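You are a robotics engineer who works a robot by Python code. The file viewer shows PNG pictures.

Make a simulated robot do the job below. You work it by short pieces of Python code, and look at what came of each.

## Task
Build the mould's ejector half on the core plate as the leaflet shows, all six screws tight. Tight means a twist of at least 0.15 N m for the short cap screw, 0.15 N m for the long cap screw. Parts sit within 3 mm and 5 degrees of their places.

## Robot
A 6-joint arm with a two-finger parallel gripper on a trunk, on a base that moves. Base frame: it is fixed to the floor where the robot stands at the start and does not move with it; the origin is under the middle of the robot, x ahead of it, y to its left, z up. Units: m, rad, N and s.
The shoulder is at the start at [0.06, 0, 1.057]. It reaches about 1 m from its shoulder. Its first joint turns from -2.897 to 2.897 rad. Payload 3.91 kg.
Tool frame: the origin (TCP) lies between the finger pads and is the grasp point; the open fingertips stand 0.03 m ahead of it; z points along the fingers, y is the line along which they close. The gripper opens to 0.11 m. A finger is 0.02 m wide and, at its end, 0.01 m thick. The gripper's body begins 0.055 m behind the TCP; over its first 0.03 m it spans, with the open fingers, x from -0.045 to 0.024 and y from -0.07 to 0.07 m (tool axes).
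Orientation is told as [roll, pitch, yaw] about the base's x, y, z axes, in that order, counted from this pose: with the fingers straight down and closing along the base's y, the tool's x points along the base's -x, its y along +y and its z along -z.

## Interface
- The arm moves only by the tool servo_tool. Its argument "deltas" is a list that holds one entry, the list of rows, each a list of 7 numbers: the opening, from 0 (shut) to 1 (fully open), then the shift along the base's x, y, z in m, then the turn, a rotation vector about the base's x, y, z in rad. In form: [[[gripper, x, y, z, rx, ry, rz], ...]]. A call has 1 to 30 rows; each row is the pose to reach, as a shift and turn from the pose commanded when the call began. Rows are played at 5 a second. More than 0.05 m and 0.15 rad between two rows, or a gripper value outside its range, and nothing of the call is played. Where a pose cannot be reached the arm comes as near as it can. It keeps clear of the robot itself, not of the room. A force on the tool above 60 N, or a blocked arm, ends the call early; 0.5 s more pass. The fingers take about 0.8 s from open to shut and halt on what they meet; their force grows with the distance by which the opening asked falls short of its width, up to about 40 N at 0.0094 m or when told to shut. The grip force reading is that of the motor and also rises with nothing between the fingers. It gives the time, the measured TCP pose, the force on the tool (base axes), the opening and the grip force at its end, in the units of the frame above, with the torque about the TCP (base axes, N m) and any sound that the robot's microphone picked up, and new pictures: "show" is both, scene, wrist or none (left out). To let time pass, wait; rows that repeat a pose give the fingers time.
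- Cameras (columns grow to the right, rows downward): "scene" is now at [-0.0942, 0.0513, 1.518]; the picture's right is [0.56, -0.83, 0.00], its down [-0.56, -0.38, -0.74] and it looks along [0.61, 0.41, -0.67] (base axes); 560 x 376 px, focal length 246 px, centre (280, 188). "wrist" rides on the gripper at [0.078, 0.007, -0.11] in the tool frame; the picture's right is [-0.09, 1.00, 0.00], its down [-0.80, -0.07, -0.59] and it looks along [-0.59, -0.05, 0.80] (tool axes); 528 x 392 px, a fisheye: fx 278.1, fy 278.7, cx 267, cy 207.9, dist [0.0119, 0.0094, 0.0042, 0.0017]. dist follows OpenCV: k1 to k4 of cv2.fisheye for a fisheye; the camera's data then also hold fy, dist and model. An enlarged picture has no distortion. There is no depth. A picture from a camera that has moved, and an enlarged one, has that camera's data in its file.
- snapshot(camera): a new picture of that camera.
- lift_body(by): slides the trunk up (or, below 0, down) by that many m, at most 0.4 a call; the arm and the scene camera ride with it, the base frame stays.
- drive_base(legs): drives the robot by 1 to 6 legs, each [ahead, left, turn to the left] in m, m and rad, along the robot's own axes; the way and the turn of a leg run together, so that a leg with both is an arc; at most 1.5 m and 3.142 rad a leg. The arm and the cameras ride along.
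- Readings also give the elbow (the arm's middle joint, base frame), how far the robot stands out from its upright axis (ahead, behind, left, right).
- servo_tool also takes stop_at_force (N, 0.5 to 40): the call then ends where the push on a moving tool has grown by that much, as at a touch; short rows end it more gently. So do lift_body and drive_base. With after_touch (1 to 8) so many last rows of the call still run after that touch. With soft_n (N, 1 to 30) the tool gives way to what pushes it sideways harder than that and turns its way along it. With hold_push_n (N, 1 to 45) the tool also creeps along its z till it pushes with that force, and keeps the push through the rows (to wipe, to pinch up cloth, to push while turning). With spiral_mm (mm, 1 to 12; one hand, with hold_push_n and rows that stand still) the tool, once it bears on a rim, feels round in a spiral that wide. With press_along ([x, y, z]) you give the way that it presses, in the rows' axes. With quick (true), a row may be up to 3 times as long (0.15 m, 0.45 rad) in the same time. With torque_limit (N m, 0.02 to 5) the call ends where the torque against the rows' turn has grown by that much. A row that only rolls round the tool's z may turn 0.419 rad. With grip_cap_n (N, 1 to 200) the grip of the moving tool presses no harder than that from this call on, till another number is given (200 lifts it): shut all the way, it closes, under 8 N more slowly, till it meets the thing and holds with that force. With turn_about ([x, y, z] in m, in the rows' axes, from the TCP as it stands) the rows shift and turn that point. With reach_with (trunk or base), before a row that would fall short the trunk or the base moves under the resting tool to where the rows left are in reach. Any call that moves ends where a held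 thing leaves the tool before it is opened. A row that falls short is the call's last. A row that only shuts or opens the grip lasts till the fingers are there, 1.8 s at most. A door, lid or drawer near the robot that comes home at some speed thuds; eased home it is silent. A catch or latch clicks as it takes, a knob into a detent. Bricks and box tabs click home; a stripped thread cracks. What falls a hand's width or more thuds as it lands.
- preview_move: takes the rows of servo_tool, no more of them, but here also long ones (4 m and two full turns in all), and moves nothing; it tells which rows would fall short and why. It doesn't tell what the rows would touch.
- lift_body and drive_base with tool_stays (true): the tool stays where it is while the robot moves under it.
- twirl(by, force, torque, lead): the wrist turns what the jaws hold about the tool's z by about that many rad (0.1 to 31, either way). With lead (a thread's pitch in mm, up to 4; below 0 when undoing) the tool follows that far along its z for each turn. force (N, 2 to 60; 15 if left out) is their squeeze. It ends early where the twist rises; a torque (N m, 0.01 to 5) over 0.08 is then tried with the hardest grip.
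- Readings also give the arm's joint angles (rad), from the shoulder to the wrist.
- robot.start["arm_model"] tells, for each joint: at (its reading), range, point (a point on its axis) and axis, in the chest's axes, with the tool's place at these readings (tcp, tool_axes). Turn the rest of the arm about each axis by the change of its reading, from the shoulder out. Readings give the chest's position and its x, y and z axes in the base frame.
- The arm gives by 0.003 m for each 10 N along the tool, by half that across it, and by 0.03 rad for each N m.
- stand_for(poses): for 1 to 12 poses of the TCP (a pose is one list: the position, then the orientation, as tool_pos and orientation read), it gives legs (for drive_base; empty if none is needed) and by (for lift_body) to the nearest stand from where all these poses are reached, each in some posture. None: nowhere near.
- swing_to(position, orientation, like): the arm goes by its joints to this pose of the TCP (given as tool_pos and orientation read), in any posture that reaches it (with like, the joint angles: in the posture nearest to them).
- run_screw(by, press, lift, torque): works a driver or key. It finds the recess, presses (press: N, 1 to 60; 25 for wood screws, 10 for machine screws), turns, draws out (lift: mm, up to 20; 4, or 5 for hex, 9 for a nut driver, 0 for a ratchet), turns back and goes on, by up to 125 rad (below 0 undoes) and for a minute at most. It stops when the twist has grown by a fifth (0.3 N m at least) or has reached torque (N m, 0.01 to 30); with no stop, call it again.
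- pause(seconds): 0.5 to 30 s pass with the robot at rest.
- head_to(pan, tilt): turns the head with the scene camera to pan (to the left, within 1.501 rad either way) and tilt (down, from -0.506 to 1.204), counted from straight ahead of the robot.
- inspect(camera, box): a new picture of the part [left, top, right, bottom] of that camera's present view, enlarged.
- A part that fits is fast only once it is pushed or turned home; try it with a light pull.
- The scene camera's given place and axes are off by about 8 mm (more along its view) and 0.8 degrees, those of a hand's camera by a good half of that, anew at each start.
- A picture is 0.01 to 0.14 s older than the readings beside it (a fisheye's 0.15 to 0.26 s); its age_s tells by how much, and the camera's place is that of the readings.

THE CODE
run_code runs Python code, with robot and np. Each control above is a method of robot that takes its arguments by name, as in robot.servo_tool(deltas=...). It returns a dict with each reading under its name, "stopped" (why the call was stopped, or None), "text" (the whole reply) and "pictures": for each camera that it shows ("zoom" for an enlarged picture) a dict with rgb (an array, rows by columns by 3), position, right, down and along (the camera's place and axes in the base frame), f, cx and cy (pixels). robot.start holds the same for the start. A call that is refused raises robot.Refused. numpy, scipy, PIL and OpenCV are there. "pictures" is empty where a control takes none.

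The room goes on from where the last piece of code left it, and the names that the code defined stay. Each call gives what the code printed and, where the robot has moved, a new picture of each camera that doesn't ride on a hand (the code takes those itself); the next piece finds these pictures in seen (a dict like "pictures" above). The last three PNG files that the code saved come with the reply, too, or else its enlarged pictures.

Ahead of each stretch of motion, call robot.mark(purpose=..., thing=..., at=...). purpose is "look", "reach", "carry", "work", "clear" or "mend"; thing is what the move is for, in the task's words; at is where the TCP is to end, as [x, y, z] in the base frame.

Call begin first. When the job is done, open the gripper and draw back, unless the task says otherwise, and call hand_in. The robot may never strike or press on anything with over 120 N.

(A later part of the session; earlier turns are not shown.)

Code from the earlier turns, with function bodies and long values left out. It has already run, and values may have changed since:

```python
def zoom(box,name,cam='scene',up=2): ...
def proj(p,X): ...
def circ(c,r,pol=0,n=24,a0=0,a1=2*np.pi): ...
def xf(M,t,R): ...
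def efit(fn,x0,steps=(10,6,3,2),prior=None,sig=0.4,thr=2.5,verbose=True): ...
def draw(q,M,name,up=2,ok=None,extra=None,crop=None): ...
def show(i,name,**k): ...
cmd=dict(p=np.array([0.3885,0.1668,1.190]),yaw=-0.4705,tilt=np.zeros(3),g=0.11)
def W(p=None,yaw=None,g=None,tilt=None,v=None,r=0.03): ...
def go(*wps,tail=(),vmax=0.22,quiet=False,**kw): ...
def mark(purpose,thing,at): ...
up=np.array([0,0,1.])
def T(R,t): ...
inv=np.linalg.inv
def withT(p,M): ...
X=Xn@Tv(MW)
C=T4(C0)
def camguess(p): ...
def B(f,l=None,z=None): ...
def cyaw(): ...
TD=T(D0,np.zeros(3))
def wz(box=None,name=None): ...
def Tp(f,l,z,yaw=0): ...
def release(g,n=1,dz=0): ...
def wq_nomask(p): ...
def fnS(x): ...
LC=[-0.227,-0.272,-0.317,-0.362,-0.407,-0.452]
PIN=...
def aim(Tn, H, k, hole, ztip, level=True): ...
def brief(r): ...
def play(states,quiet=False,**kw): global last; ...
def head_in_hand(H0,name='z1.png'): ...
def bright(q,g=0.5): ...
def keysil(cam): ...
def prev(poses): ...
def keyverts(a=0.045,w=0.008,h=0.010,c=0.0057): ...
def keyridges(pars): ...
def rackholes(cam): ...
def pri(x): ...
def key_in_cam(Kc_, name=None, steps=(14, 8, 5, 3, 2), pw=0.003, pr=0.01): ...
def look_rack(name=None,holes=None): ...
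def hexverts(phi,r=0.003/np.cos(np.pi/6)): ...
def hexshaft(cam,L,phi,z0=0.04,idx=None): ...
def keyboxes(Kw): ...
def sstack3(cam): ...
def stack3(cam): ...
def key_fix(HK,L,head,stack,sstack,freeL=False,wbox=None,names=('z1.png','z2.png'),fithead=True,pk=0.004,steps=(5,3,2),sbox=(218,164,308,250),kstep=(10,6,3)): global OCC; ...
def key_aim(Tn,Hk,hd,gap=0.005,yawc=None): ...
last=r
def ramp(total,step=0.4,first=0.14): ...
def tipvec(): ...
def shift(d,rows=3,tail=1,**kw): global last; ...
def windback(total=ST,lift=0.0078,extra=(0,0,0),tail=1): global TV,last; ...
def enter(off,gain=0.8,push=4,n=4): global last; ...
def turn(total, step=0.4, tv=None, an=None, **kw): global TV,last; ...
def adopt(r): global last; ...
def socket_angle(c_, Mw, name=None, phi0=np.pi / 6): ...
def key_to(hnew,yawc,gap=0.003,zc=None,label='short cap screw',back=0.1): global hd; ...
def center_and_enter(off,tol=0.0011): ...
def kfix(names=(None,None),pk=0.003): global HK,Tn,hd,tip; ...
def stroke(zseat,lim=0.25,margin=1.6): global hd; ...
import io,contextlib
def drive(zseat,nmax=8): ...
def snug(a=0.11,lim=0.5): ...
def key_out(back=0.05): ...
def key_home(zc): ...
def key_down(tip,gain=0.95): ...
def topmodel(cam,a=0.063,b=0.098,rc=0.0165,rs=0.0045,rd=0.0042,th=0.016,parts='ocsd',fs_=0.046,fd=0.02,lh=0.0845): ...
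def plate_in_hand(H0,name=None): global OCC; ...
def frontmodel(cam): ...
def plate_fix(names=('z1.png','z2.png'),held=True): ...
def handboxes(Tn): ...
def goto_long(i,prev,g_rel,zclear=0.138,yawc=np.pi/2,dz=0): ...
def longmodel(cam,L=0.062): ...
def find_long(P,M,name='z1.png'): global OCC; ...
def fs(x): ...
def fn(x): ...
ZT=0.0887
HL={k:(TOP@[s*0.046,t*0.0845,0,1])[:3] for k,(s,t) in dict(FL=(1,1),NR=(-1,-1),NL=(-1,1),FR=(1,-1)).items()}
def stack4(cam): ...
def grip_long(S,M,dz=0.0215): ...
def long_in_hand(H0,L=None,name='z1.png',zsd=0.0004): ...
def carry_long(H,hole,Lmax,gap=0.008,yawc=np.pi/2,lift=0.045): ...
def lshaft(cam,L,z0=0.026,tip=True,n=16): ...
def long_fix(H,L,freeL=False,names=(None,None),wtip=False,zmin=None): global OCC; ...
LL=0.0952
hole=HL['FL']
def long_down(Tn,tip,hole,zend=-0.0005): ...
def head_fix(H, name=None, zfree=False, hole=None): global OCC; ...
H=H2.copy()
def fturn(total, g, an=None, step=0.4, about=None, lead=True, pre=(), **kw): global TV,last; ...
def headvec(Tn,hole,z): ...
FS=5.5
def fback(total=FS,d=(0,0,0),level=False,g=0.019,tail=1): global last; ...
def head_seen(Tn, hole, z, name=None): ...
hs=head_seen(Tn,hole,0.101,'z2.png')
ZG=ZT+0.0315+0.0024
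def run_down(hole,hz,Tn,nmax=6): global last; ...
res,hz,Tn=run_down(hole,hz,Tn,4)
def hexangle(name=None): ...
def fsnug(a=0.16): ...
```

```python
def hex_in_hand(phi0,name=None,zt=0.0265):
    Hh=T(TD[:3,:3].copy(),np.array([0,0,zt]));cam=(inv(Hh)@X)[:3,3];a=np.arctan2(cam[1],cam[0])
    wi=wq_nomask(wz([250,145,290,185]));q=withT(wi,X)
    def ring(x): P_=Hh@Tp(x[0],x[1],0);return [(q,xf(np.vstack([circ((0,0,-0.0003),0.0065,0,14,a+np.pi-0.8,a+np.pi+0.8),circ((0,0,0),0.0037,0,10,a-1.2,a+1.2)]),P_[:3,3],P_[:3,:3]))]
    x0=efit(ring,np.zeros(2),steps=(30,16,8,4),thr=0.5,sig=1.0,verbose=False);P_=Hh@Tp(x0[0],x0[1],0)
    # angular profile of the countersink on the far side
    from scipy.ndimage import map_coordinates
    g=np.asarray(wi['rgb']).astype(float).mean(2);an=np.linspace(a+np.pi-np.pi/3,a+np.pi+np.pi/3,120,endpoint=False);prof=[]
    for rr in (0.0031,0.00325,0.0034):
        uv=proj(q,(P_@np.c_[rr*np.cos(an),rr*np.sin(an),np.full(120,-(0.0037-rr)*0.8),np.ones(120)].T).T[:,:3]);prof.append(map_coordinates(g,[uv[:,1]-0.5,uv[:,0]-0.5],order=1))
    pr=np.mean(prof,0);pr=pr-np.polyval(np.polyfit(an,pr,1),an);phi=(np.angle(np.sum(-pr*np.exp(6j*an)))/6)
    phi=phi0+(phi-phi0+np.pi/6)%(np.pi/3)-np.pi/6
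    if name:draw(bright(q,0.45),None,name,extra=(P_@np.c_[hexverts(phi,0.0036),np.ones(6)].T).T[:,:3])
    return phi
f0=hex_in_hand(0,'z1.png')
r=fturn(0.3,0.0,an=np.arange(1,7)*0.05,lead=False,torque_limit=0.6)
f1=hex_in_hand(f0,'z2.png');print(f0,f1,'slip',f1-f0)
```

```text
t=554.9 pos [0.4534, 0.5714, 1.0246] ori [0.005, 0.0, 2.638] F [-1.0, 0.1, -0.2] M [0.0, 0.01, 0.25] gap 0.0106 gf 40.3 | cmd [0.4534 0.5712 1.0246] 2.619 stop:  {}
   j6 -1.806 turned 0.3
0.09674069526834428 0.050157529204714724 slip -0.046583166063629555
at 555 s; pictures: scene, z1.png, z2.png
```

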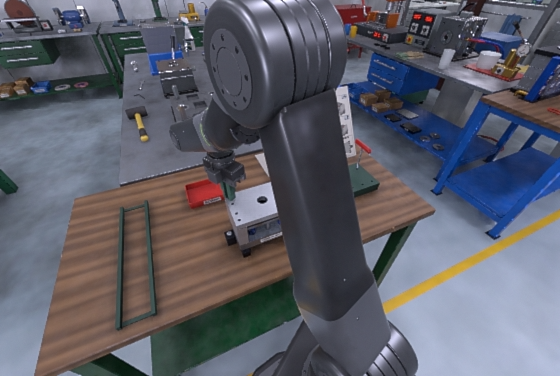

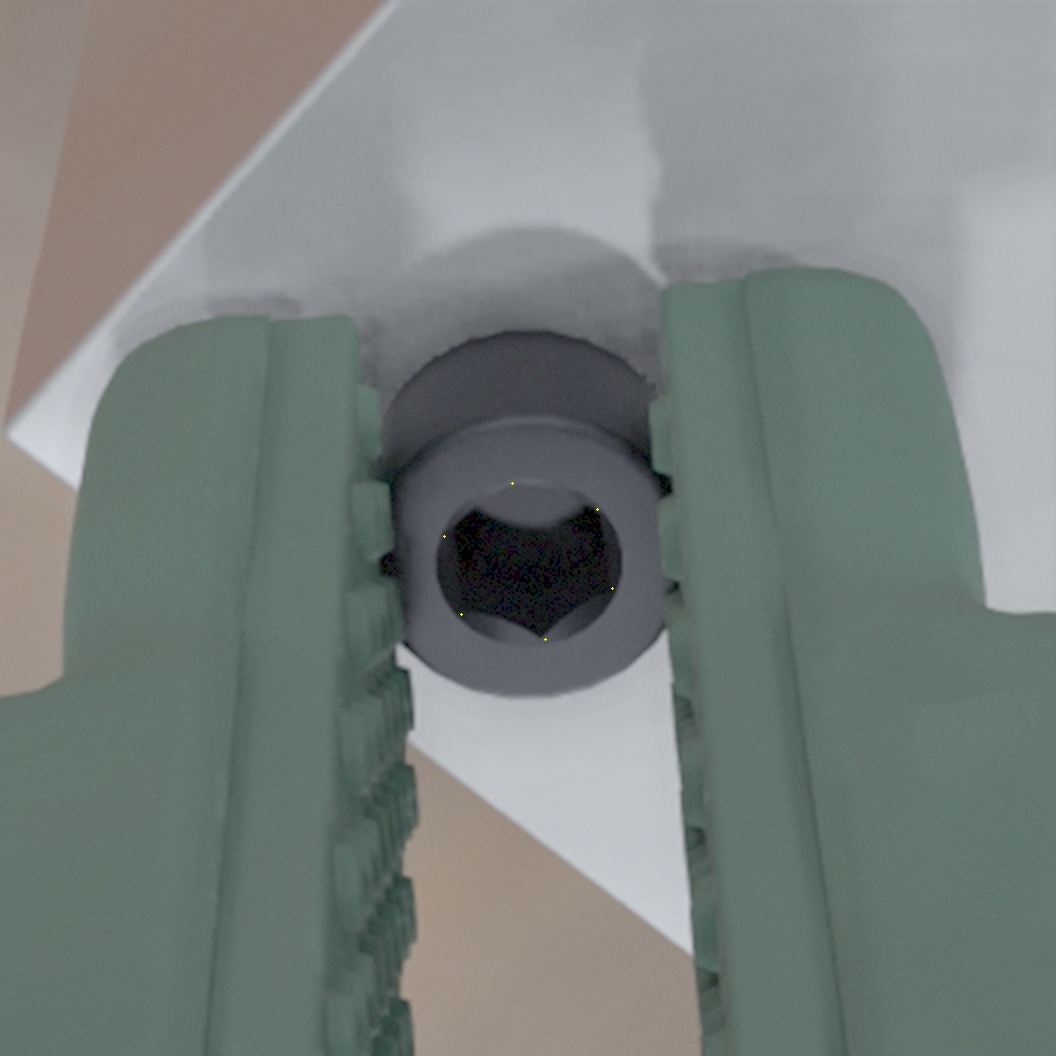

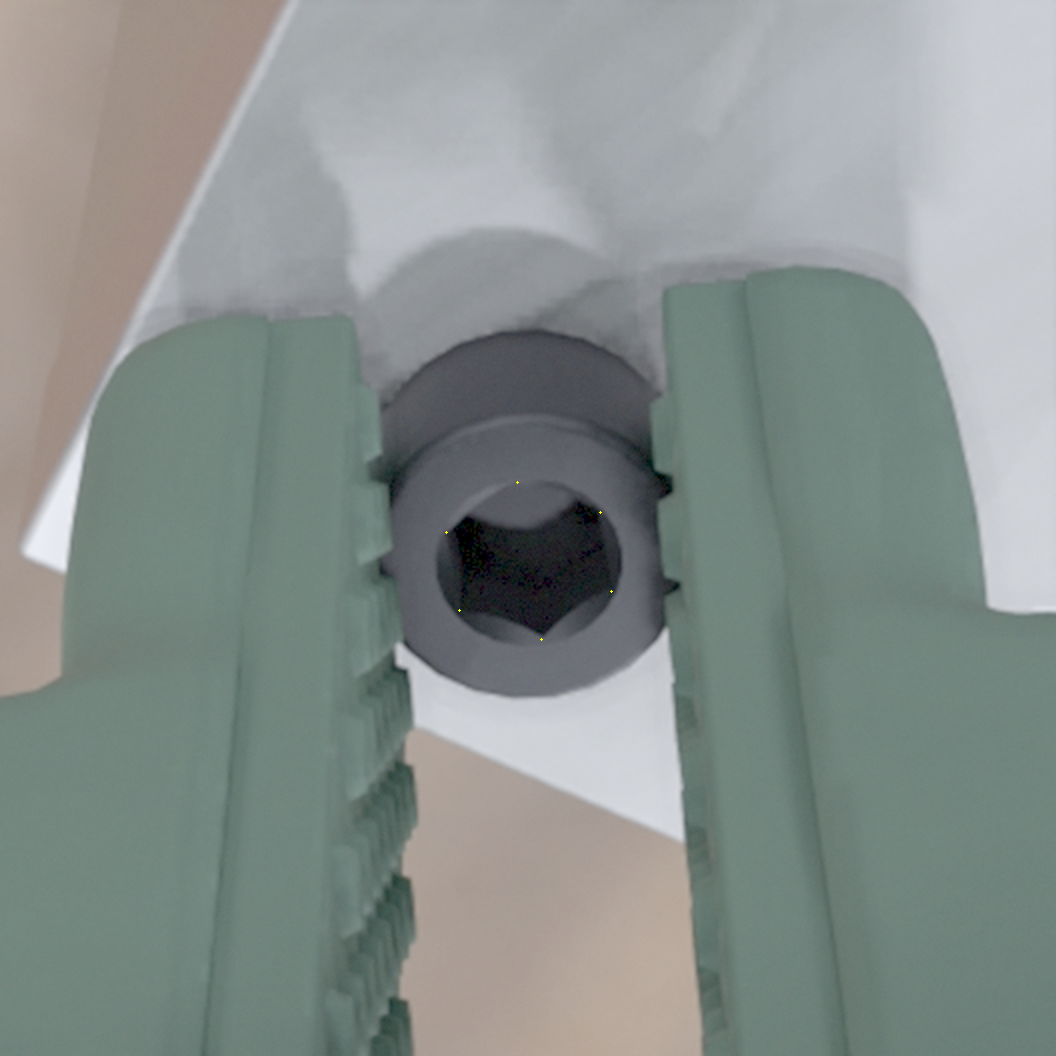

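```python
r=fturn(0.2,0.0,an=np.arange(1,5)*0.05,lead=False,torque_limit=0.6)
f2=hex_in_hand(f1,'z1.png')
mark('clear','long cap screw',cmd['p']+0.02*up)
t0=last['clock'];r=release(0.022);brief(r);print(r['clock']-t0)
f3=hex_in_hand(f2,'z2.png');print(f1,f2,f3)
```

```text
t=556.0 pos [0.4532, 0.5714, 1.0246] ori [0.0, 0.006, 2.433] F [-0.1, 1.9, -0.4] M [0.0, 0.0, 0.26] gap 0.0114 gf 40.2 | cmd [0.4534 0.5712 1.0246] 2.419 stop:  {}
   j6 -1.597 turned 0.2
t=557.0 pos [0.4524, 0.5696, 1.0252] ori [-0.001, 0.007, 2.42] F [0.0, -0.8, 0.8] M [-0.04, 0.0, 0.0] gap 0.0224 gf 0.1 | cmd [0.4534 0.5712 1.0246] 2.419 stop:  {'mean force': [0.61, 0.15, -0.32]}
1.0
0.050157529204714724 0.17053359592673722 0.215645025768063
at 557 s; pictures: scene, z1.png, z2.png
```

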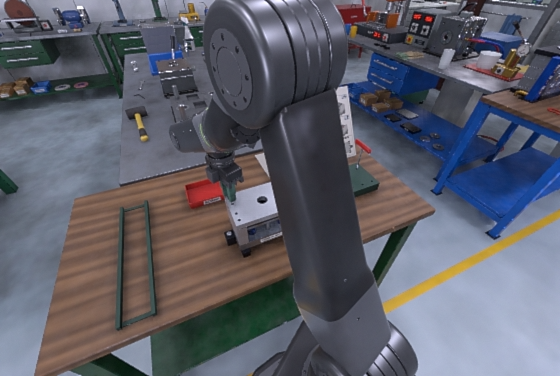

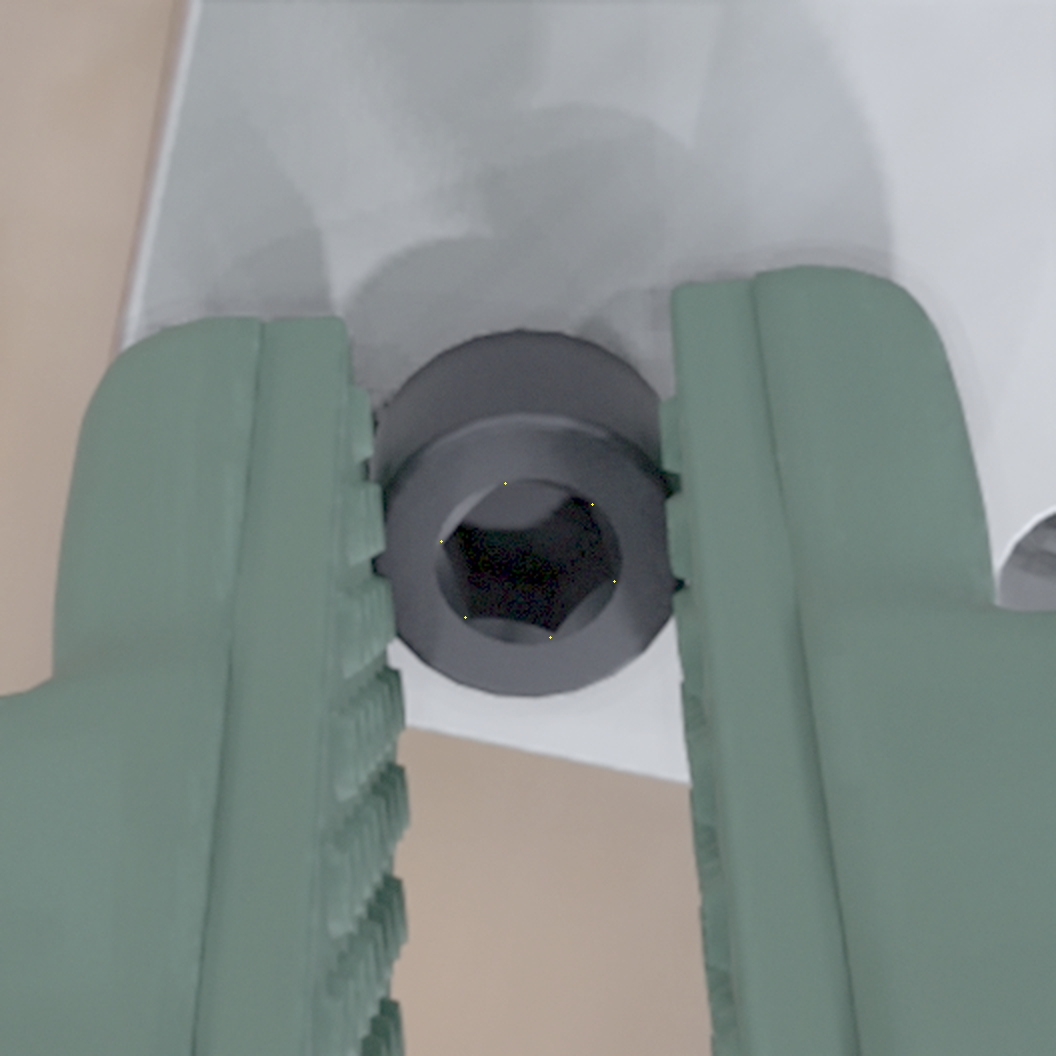

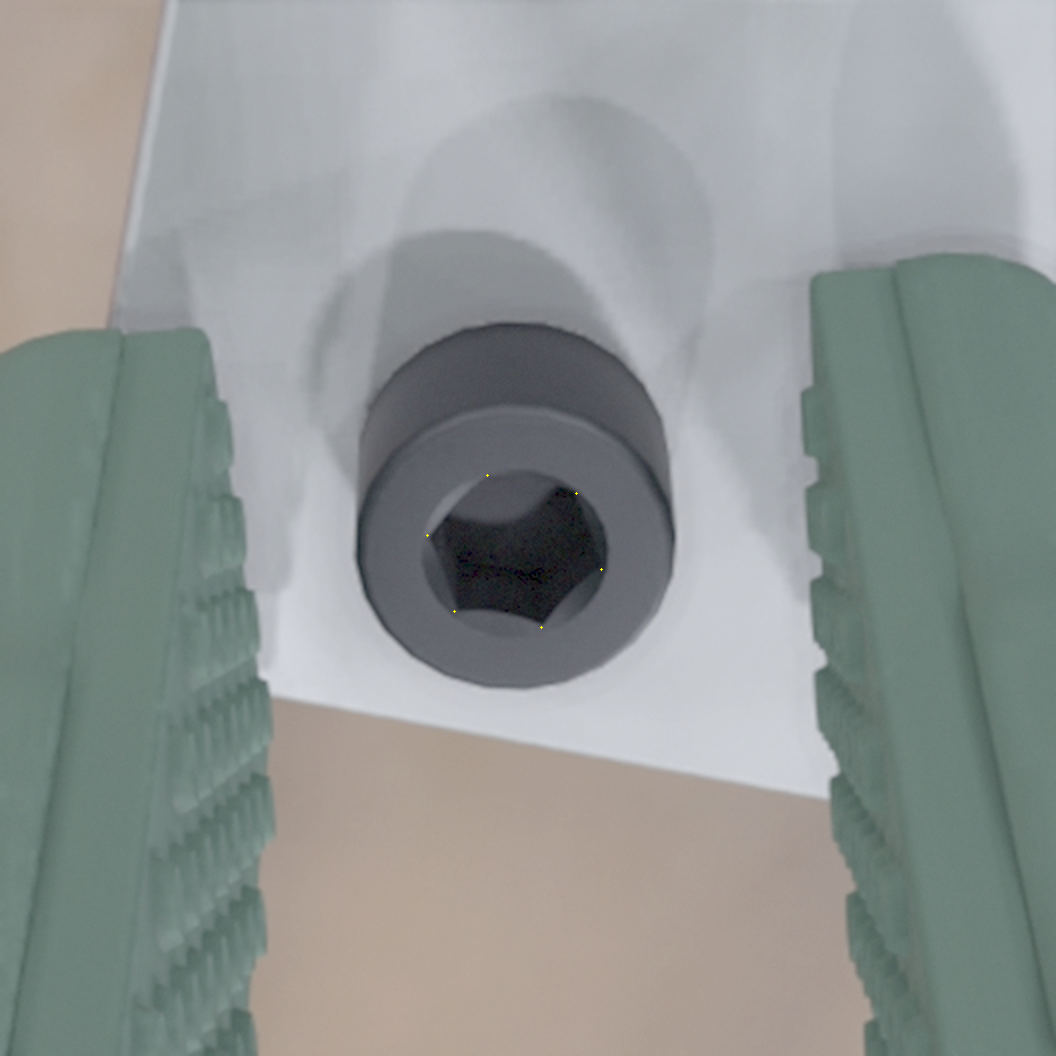

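```python
HEX={'FL':(last['orientation'][2]-cyaw()+f3)%(np.pi/3)};print(HEX)
S,M=goto_long(1,'long cap screw',None)
H0=grip_long(S,M);H=long_in_hand(H0,name=None)
hole=HL['NR'];carry_long(H,hole,LL,gap=0.008)
Tn,Hn,tip=long_fix(H,LL,names=('z1.png','z2.png'));print((tip-hole)*1e3);show(0,'z3.png')
```

```text
{'FL': np.float64(1.0440716248968938)}
t=560.9 pos [0.7017, 0.3044, 1.0083] ori [-0.003, -0.001, 2.118] F [0.2, -0.2, -0.3] M [-0.03, 0.03, 0.0] gap 0.0294 gf 0.1 | cmd [0.7015 0.3042 1.0087] 2.1152 stop:  {'mean force': [-0.11, 0.14, -0.18]}
  fit n=76/76 inl=64 med=0.27px
  screw [ 0.1195 -0.2714  0.0584  0.009   0.0017  0.    ] vs expected [-0.0008  0.0008  0.0004]
t=562.5 pos [0.7003, 0.3023, 0.9797] ori [0.002, -0.004, 2.115] F [-0.7, 0.4, 0.0] M [0.02, 0.03, -0.01] gap 0.0119 gf 29.6 | cmd [0.7005 0.305  0.9804] 2.1126 stop:  {'mean force': [-0.21, 0.22, 0.52]}
  fit n=62/62 inl=58 med=0.29px
  head in tool [ 0.0015 -0.      0.0215] lean [0.0043 0.0119] from [-0.0009 -0.0002  0.0207]
t=566.5 pos [0.4616, 0.3818, 1.1212] ori [0.011, 0.006, 2.115] F [0.1, 0.2, -0.7] M [0.02, 0.01, 0.01] gap 0.0119 gf 30.0 | cmd [0.4613 0.3817 1.1228] 2.1125 stop:  {'mean force': [-0.06, -0.12, -0.06]}
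  fit n=371/554 inl=352 med=0.15px
  tool [-0.0463 -0.0816  0.223   0.0124  0.0051  1.5721] head in tool [ 0.0012 -0.      0.022 ] L 0.0951 tip [-0.0466 -0.0834  0.0978] lean [0.001  0.0054]
[-0.7397  1.1197  9.109 ]
at 567 s; pictures: scene, z1.png, z2.png, z3.png
```

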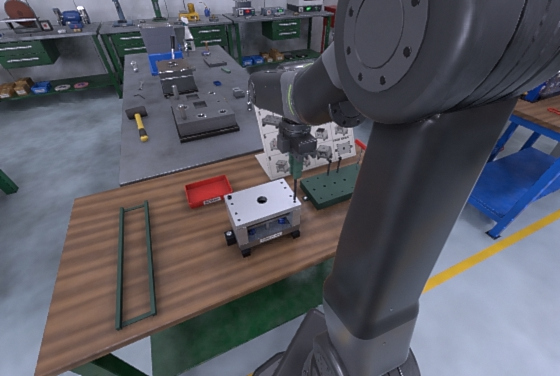

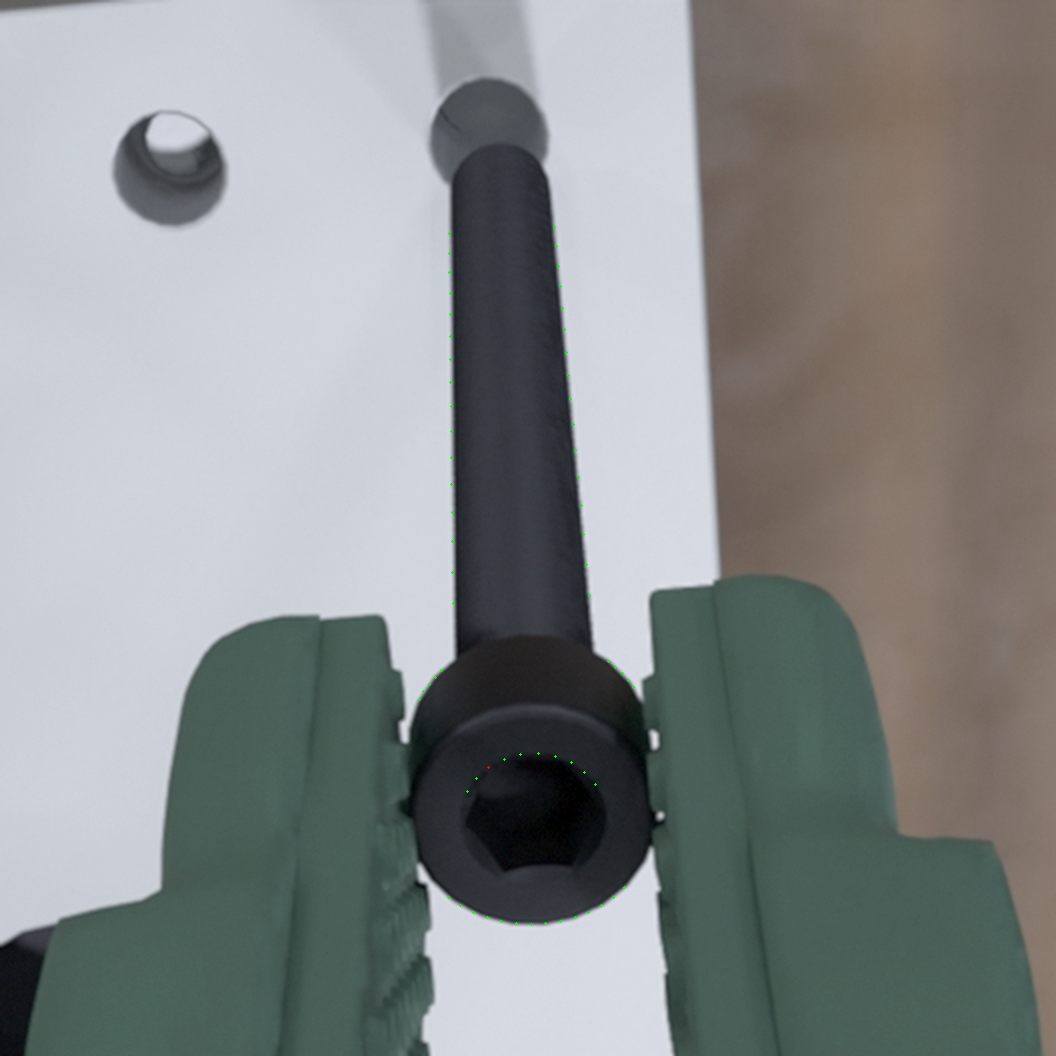

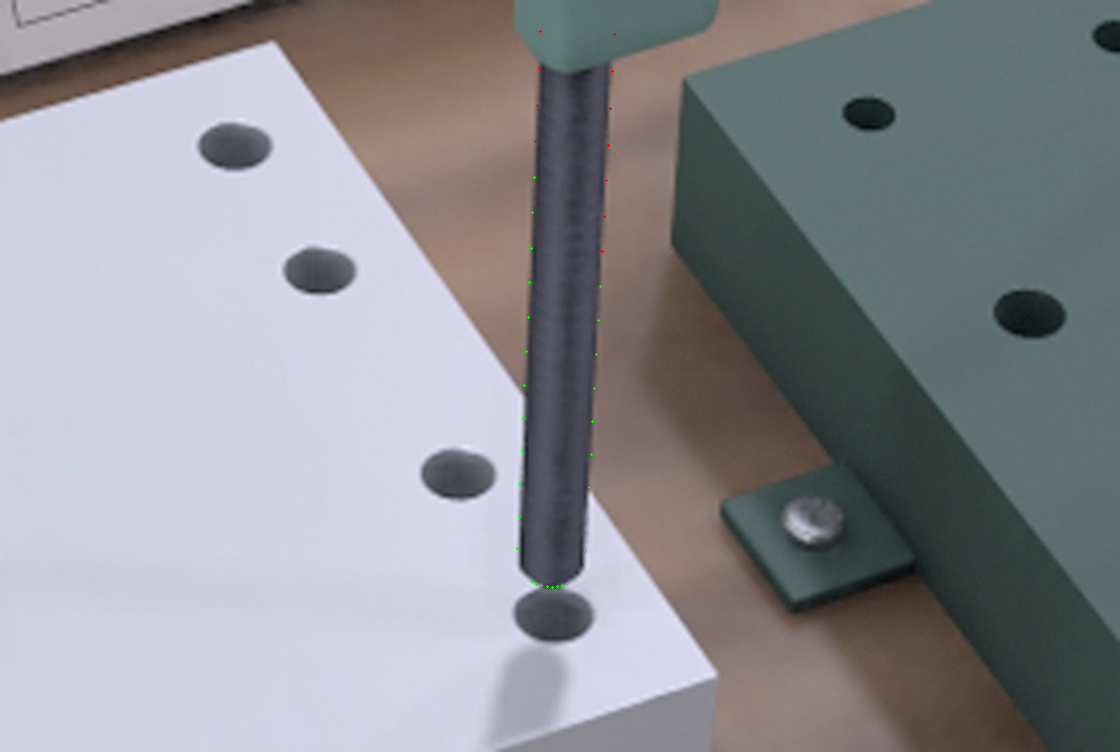

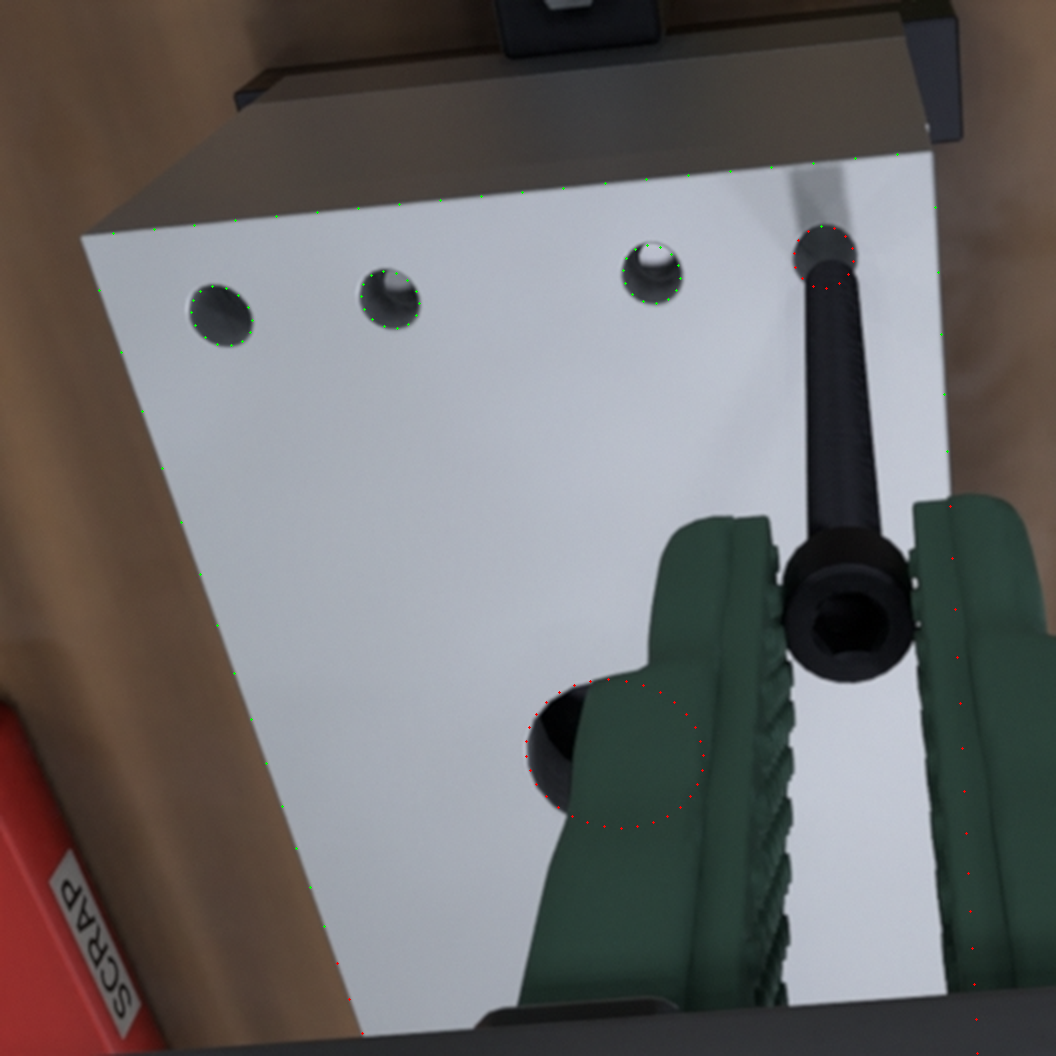

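```python
def long_insert(Tn,H,tip,hole,zend=-0.0012):
    p,yw,tl=aim(Tn,H,'L',hole,tip[2]);p=cmd['p']+0.85*(p-cmd['p']);tl=cmd['tilt']+0.7*(tl-cmd['tilt']);h=tip[2];g=h-hole[2]
    return go(W(p-max(0.001,g-0.005)*up,tilt=tl,r=0,v=0.012),W(p-(g+0.002)*up,r=0,v=0.012),W(p-(h-0.004)*up,r=0),W(p-(h-zend)*up,v=0.01),vmax=0.0245,stop_at_force=5,tail=(None,None))
H=Hn.copy();r=long_insert(Tn,H,tip,hole)
Tn=head_fix(H,'z1.png');H2=head_in_hand(H,'z2.png');print('head',(Tn@H2)[:3,3],hole,last['joint angles'])
tot=2.76-last['joint angles'][-1]
print(robot.preview_move(deltas=[[[0.05,0,0,0,0,0,float(-a)] for a in list(np.linspace(0,tot,6)[1:])+list(np.linspace(tot,tot-5.5,7)[1:])]])['text'][:300])
```

```text
STOPPED stopped in row 26: the force on the tool changed by as much as was asked; the commanded pose now lies on the row's line, as far along as the tool got
t=572.2 pos [0.4615, 0.3802, 1.0243] ori [0.012, 0.005, 2.114] F [0.2, 0.3, -1.5] M [0.03, 0.05, 0.03] gap 0.0119 gf 29.3 | cmd [0.4625 0.3807 1.0243] 2.1125 stop: stopped in row 26: the force on the tool changed by as much as was ask {}
  tool [-0.0459 -0.0831  0.1233  0.0098  0.0054  1.5706] sd 0.0003 vs readings [-0.0007 -0.0001 -0.0002]
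  fit n=34/34 inl=32 med=0.18px
  head in tool [ 0.0012 -0.      0.022 ] from [ 0.0012 -0.      0.022 ]
head [-0.0461 -0.0844  0.1013] [-0.0459 -0.0846  0.0887] [-0.958, 0.433, 0.0, 1.714, -0.007, 1.004, -1.621]
every row is in reach
at 572 s; pictures: scene, z1.png, z2.png
```

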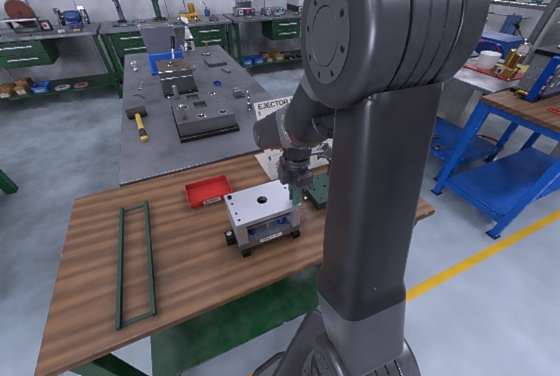

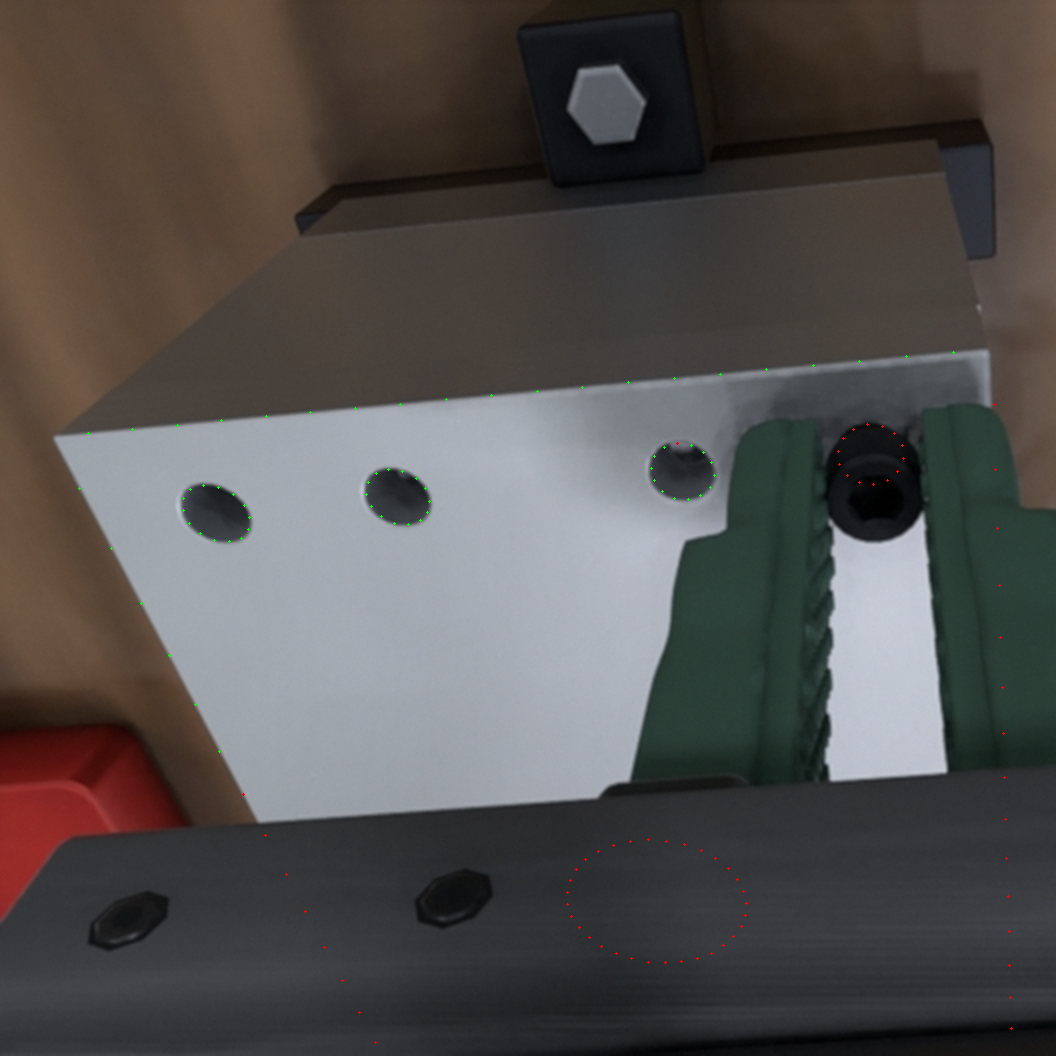

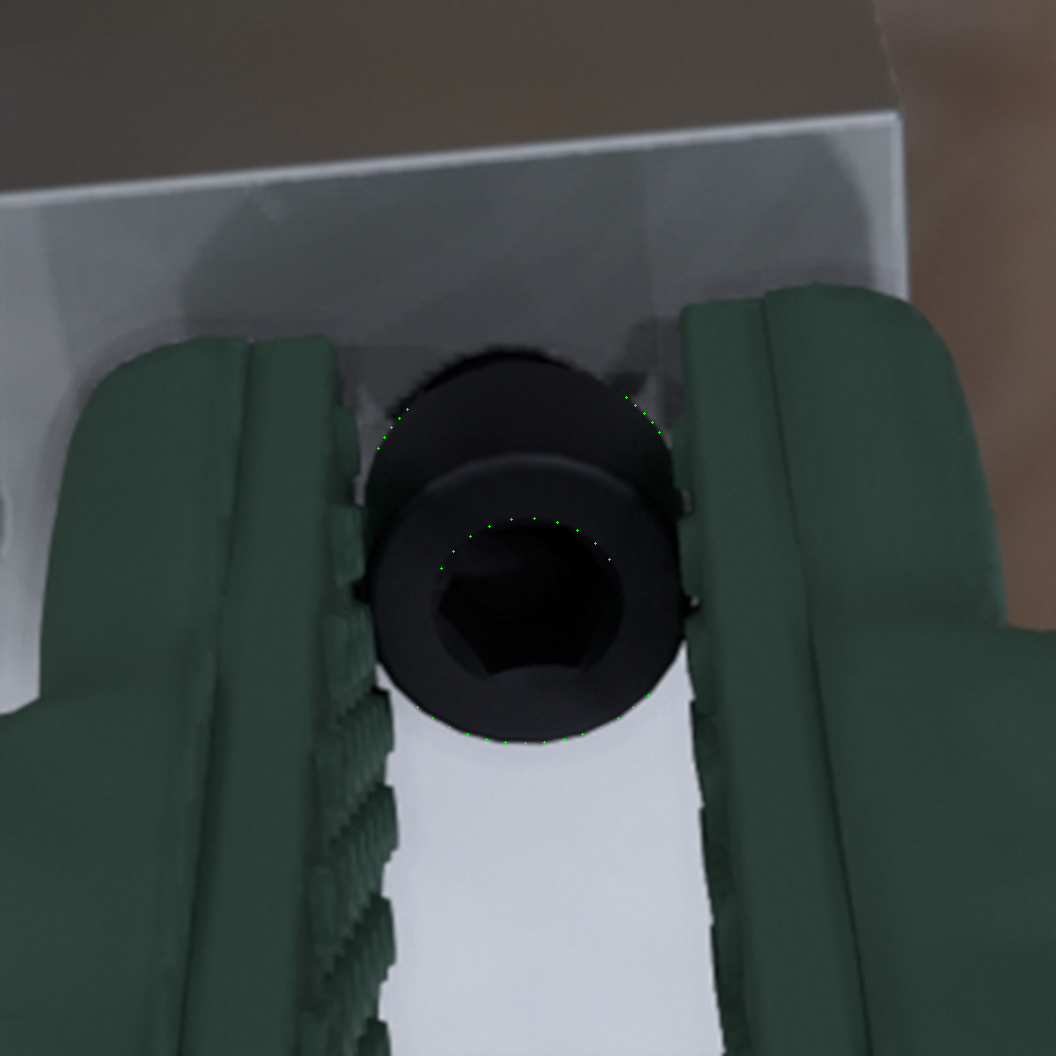

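```python
ZSEAT=0.0971
def first_stroke(Tn,hole):
    mark('work','long cap screw',B(hole)+0.033*up)
    tot=2.76-last['joint angles'][-1];an=np.r_[0,0,ramp(tot,0.38,0.14)]
    return fturn(tot,0.005,an=an,about=headvec(Tn,hole,0.098),lead=False,hold_push_n=4,torque_limit=0.2)
def finger_run(hole,Tn,hz):
    buf=io.StringIO()
    with contextlib.redirect_stdout(buf):r=first_stroke(Tn,hole)
    print('first t',r['clock'],'F',r['contact_force'],'M',r['moment'],'j6',r['joint angles'][-1],r['stopped'] or '')
    if r['stopped']:return 'stop',hz,Tn
    hz-=fturn.done*0.000199;first=True
    for i in range(7):
        with contextlib.redirect_stdout(buf):
            F=np.array(r['contact_force']);rem=(hz-ZSEAT)/0.000199;back=FS if first else float(np.clip(rem+2.2,2.5,FS))
            d=np.r_[TV[:2]+F[:2]*0.00015,0.0003*F[2]+ZG-(r['tool_pos'][2]-C[2,3]-0.0005)] if first else np.r_[F[:2]*0.00005,0.0002*fturn.done]
            if first:d[2]=np.clip(d[2],-0.001,0.003)
            fback(back,d=d,level=first,tail=2);Tn=head_fix(H);hs=head_seen(Tn,hole,hz,'z2.png')
            pred=hz;hz=hs[2] if first else 0.6*hs[2]+0.4*hz;first=False
        print('   head',hs[2].round(4),'expected',round(pred,4))
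        if abs(hs[2]-pred)>0.0009 and i>0:return 'odd',hz,Tn
        with contextlib.redirect_stdout(buf):
            ax=(Tn@[0,0,0.027,1])[:3];rem=(hz-ZSEAT)/0.000199;room=2.78-last['joint angles'][-1];final=rem+0.9<=room
            tot=max(rem,0)+0.9 if final else min(room-0.02,rem-0.8)
            e=np.r_[(hole-ax)[:2],ZG-0.0011+tot*0.0002-Tn[2,3]]
            if abs(e[2])>0.0008 or np.linalg.norm(e[:2])>0.0007:
                d=C[:3,:3]@(e*0.7);play([np.r_[cmd['p']+d,cmd['yaw'],cmd['tilt'],cmd['g']]],quiet=True)
            if final:
                st=[];a=0
                while a<tot-1e-6:
                    s=min(0.14*(len(st)+1),0.4,max(0.1,(tot-1.0-a)*0.45+0.1),tot-a);st.append(s);a+=s
                r=fturn(tot,0.0,an=np.cumsum(st),pre=(0.0,),torque_limit=0.6)
            else:r=fturn(tot,0.005,pre=(0.005,),torque_limit=0.25)
        hz-=fturn.done*0.000199
        print('final' if final else 'stroke',round(tot,2),'t',r['clock'],'e',(e*1e3).round(1),'F',r['contact_force'],'M',r['moment'],'gap',r['finger_gap'],'j6',r['joint angles'][-1],r['stopped'] or '')
        if final:return 'final',hz,Tn
        if r['stopped'] or r['moment'][2]>0.1:return 'stop',hz,Tn
    return 'more',hz,Tn
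H=H2.copy();res,hz,Tn=finger_run(hole,Tn,(Tn@H)[2,3]);print(res,hz)
f0=hex_in_hand(0,'z1.png');print(f0)
```

```text
first t 575.8 F [-2.0, -2.4, 2.8] M [0.0, 0.01, 0.02] j6 2.763 
   head 0.1014 expected 0.1005
stroke 5.51 t 585.8 e [-0.1 -0.1  1. ] F [-0.5, 1.4, 0.3] M [0.02, -0.01, -0.01] gap 0.012 j6 2.759 
   head 0.1002 expected 0.1003
stroke 5.49 t 594.4 e [ 0.3 -0.5  0.5] F [0.3, 1.6, 0.1] M [0.02, -0.01, 0.02] gap 0.0122 j6 2.749 
   head 0.0992 expected 0.0991
stroke 5.51 t 603.0 e [-0.2 -0.5 -0.6] F [-0.1, 1.7, 2.1] M [0.02, -0.02, -0.02] gap 0.012 j6 2.758 
   head 0.0982 expected 0.0981
stroke 4.36 t 611.6 e [ 0.3 -0.2 -0.3] F [0.1, 0.6, 0.1] M [0.04, -0.04, -0.01] gap 0.0121 j6 1.621 
   head 0.0965 expected 0.0973
final 0.9 t 617.7 e [-0.5 -0.2  0. ] F [-2.6, 0.7, 2.0] M [0.0, -0.04, 0.19] gap 0.0104 j6 -0.487 
final 0.0966414325554482
0.08778118360415421
at 618 s; pictures: scene, z2.png, z1.png
```

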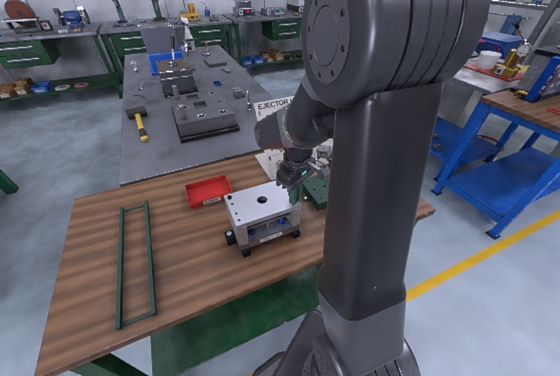

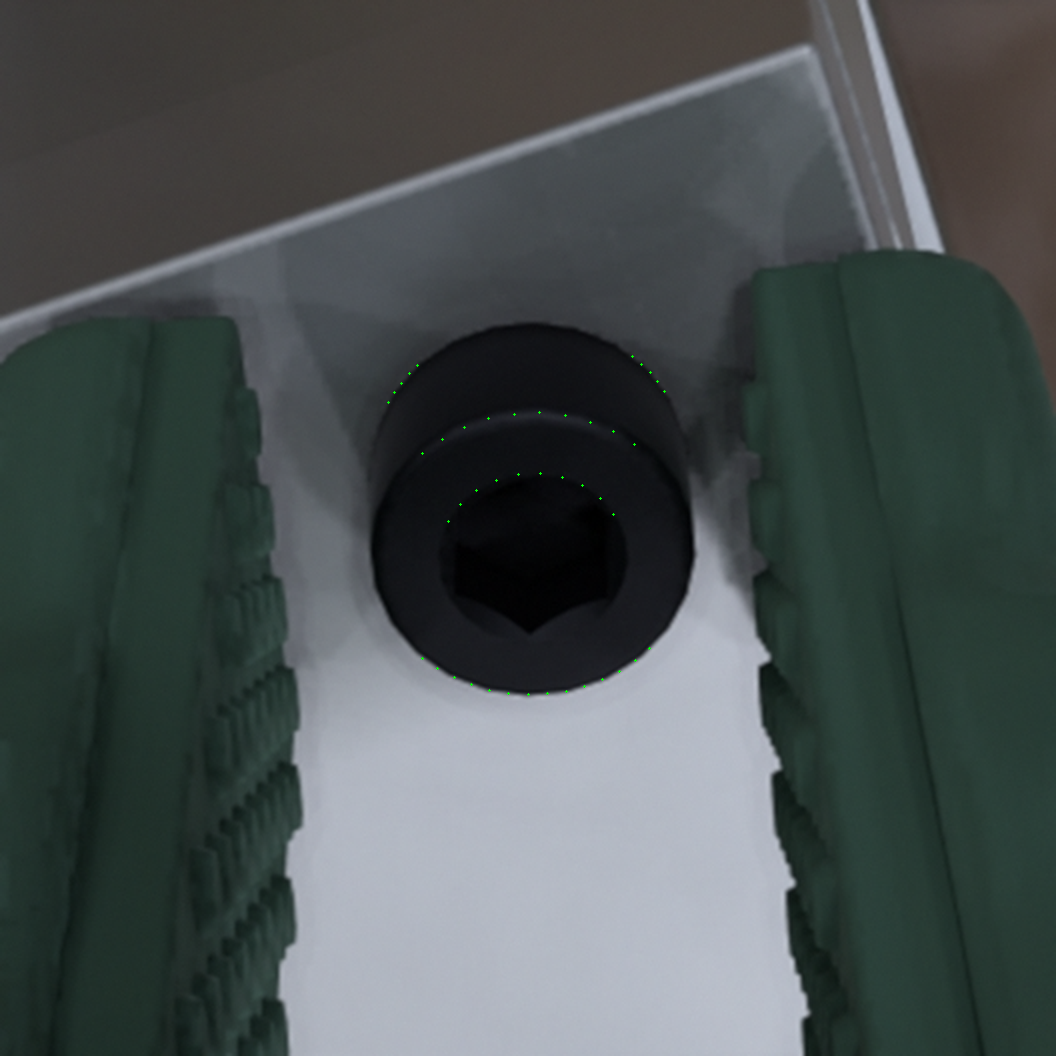

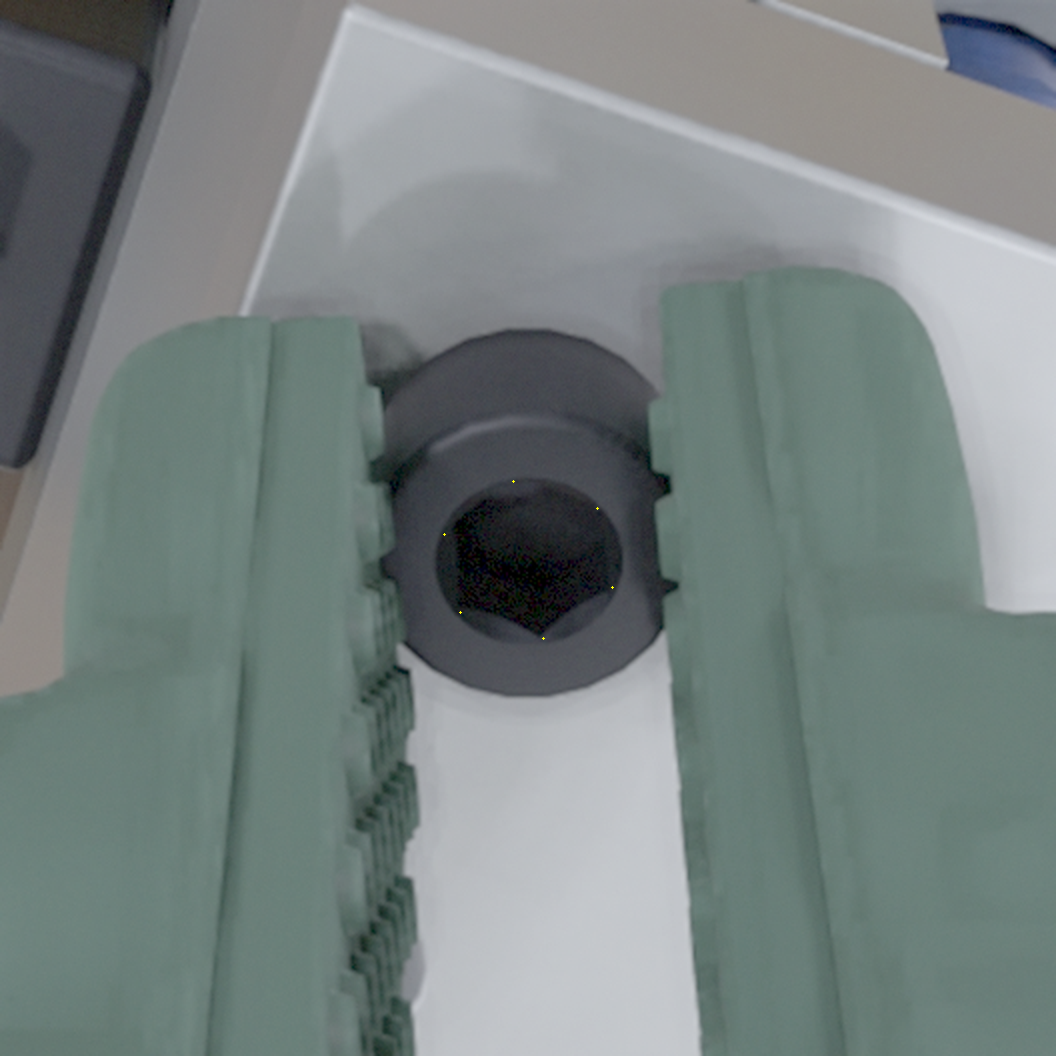

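```python
r=fturn(0.35,0.0,an=np.arange(1,7)*0.35/6,lead=False,torque_limit=0.6)
f1=hex_in_hand(f0+0.1,'z1.png');print(f0,f1)
```

```text
t=619.2 pos [0.4624, 0.3788, 1.0249] ori [-0.004, 0.005, 0.628] F [0.1, -1.0, 2.6] M [-0.03, -0.08, 0.23] gap 0.0105 gf 40.2 | cmd [0.463  0.3792 1.0244] 0.6102 stop:  {}
   j6 -0.141 turned 0.35
0.08778118360415421 0.002442913556140014
at 619 s; pictures: scene, z1.png
```

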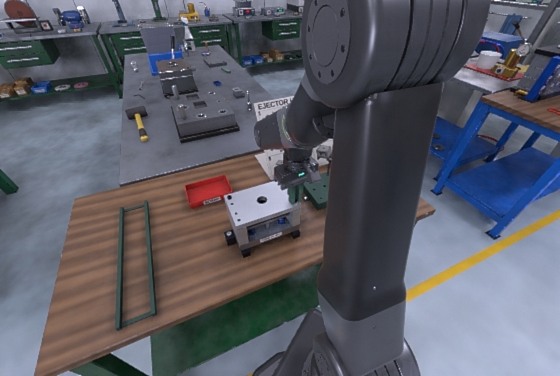

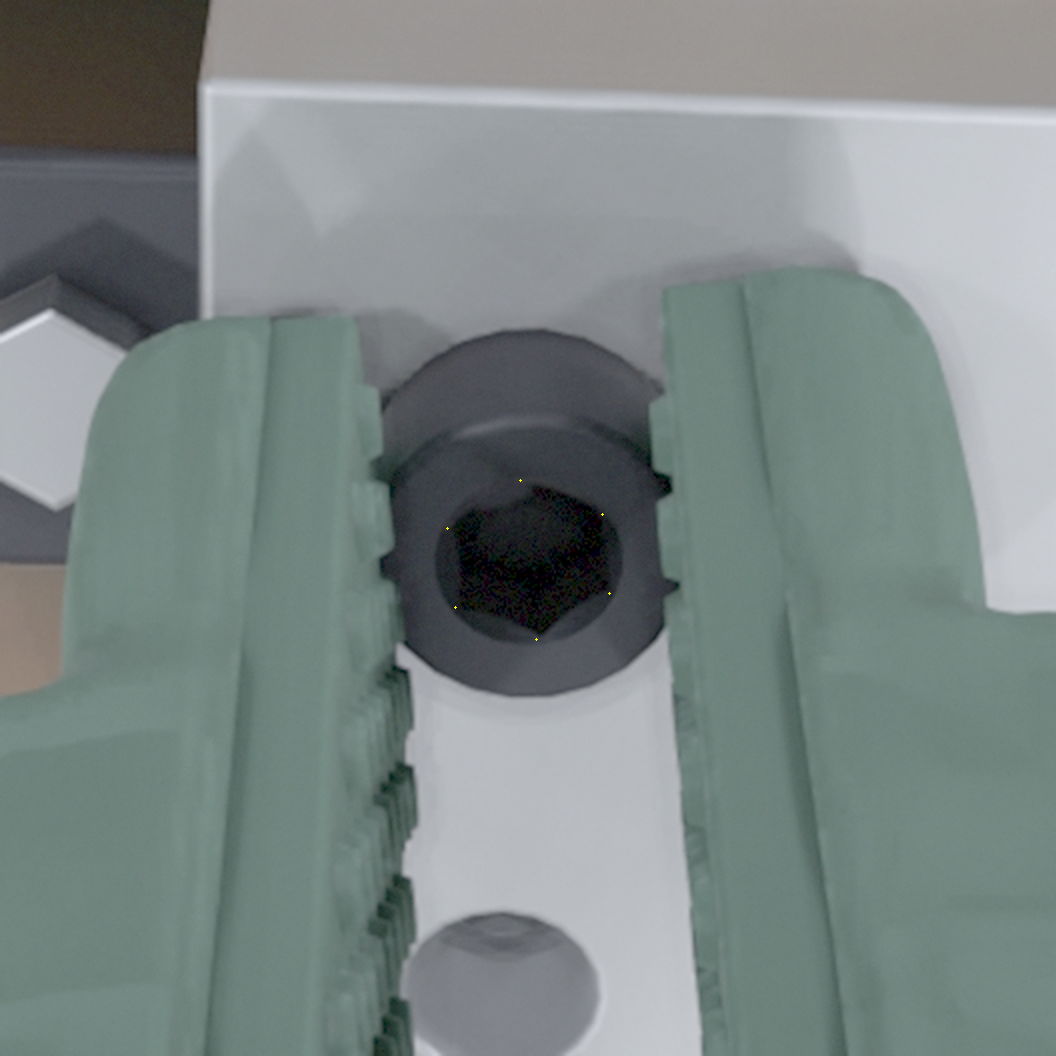

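```python
import inspect as _i
mark('work','long cap screw',last['tool_pos'])
r=fturn(0.25,0.0,an=np.arange(1,6)*0.05,lead=False,torque_limit=0.6)
print(r['text'])
```

```text
t=620.5 pos [0.4626, 0.3781, 1.0245] ori [-0.001, 0.002, 0.372] F [1.6, 1.6, 1.5] M [0.01, -0.01, 0.27] gap 0.0109 gf 40.1 | cmd [0.463  0.3792 1.0244] 0.3602 stop:  {}
   j6 0.108 turned 0.25
clock: 620.5
tool_pos: [0.4626, 0.3781, 1.0245]
orientation: [-0.001, 0.002, 0.372]
contact_force: [1.6, 1.6, 1.5]
moment: [0.01, -0.01, 0.27]
finger_gap: 0.0109
finger_force: 40.1
joint angles: [-0.951, 0.433, 0.0, 1.717, 0.002, 0.993, 0.108]
elbow: [0.1875, 0.3072, 1.4647]
joints allow a turn about the tool's z of: [2.793, -3.142]
trunk travel left (down, up): [-0.472, 0.068]
robot x, y, heading: [0.0175, 0.2721, -0.472]
stands out: [0.408, 0.28, 0.392, 0.28]
chest position: [0.0164, 0.2743, 1.0576]
chest axes: [[0.8919, -0.4521, -0.0002], [0.4521, 0.8919, -0.0011], [0.0007, 0.0009, 1.0]]
head pan, tilt: [0.593, 0.735]
at 621 s; pictures: scene
```

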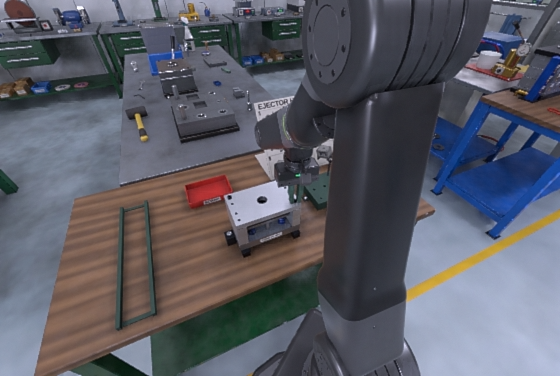

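```python
S,M=goto_long(2,'long cap screw',0.022)
print(S[:3,3], 'expected', PIN['L'], LC[2])
print(last['joint angles'])
```

```text
t=626.3 pos [0.7246, 0.264, 1.0072] ori [-0.002, -0.001, 2.118] F [0.2, -0.3, 0.1] M [0.0, 0.01, 0.01] gap 0.0292 gf 0.0 | cmd [0.7248 0.2657 1.0087] 2.1152 stop:  {'mean force': [-0.02, 0.18, 0.03]}
  fit n=75/76 inl=64 med=0.20px
  screw [ 0.1204 -0.3173  0.0581  0.0109 -0.0003 -0.    ] vs expected [ 0.0001 -0.0001  0.0001]
[ 0.1204 -0.3173  0.0581] expected {'f': 0.1203, 'z': 0.058, 'R': 0.0066, 'h': 0.008, 'r': 0.004, 'L': 0.0952} -0.317
[-0.597, 0.927, 0.0, 0.902, 0.002, 1.309, -1.993]
at 626 s; pictures: scene, z1.png
```

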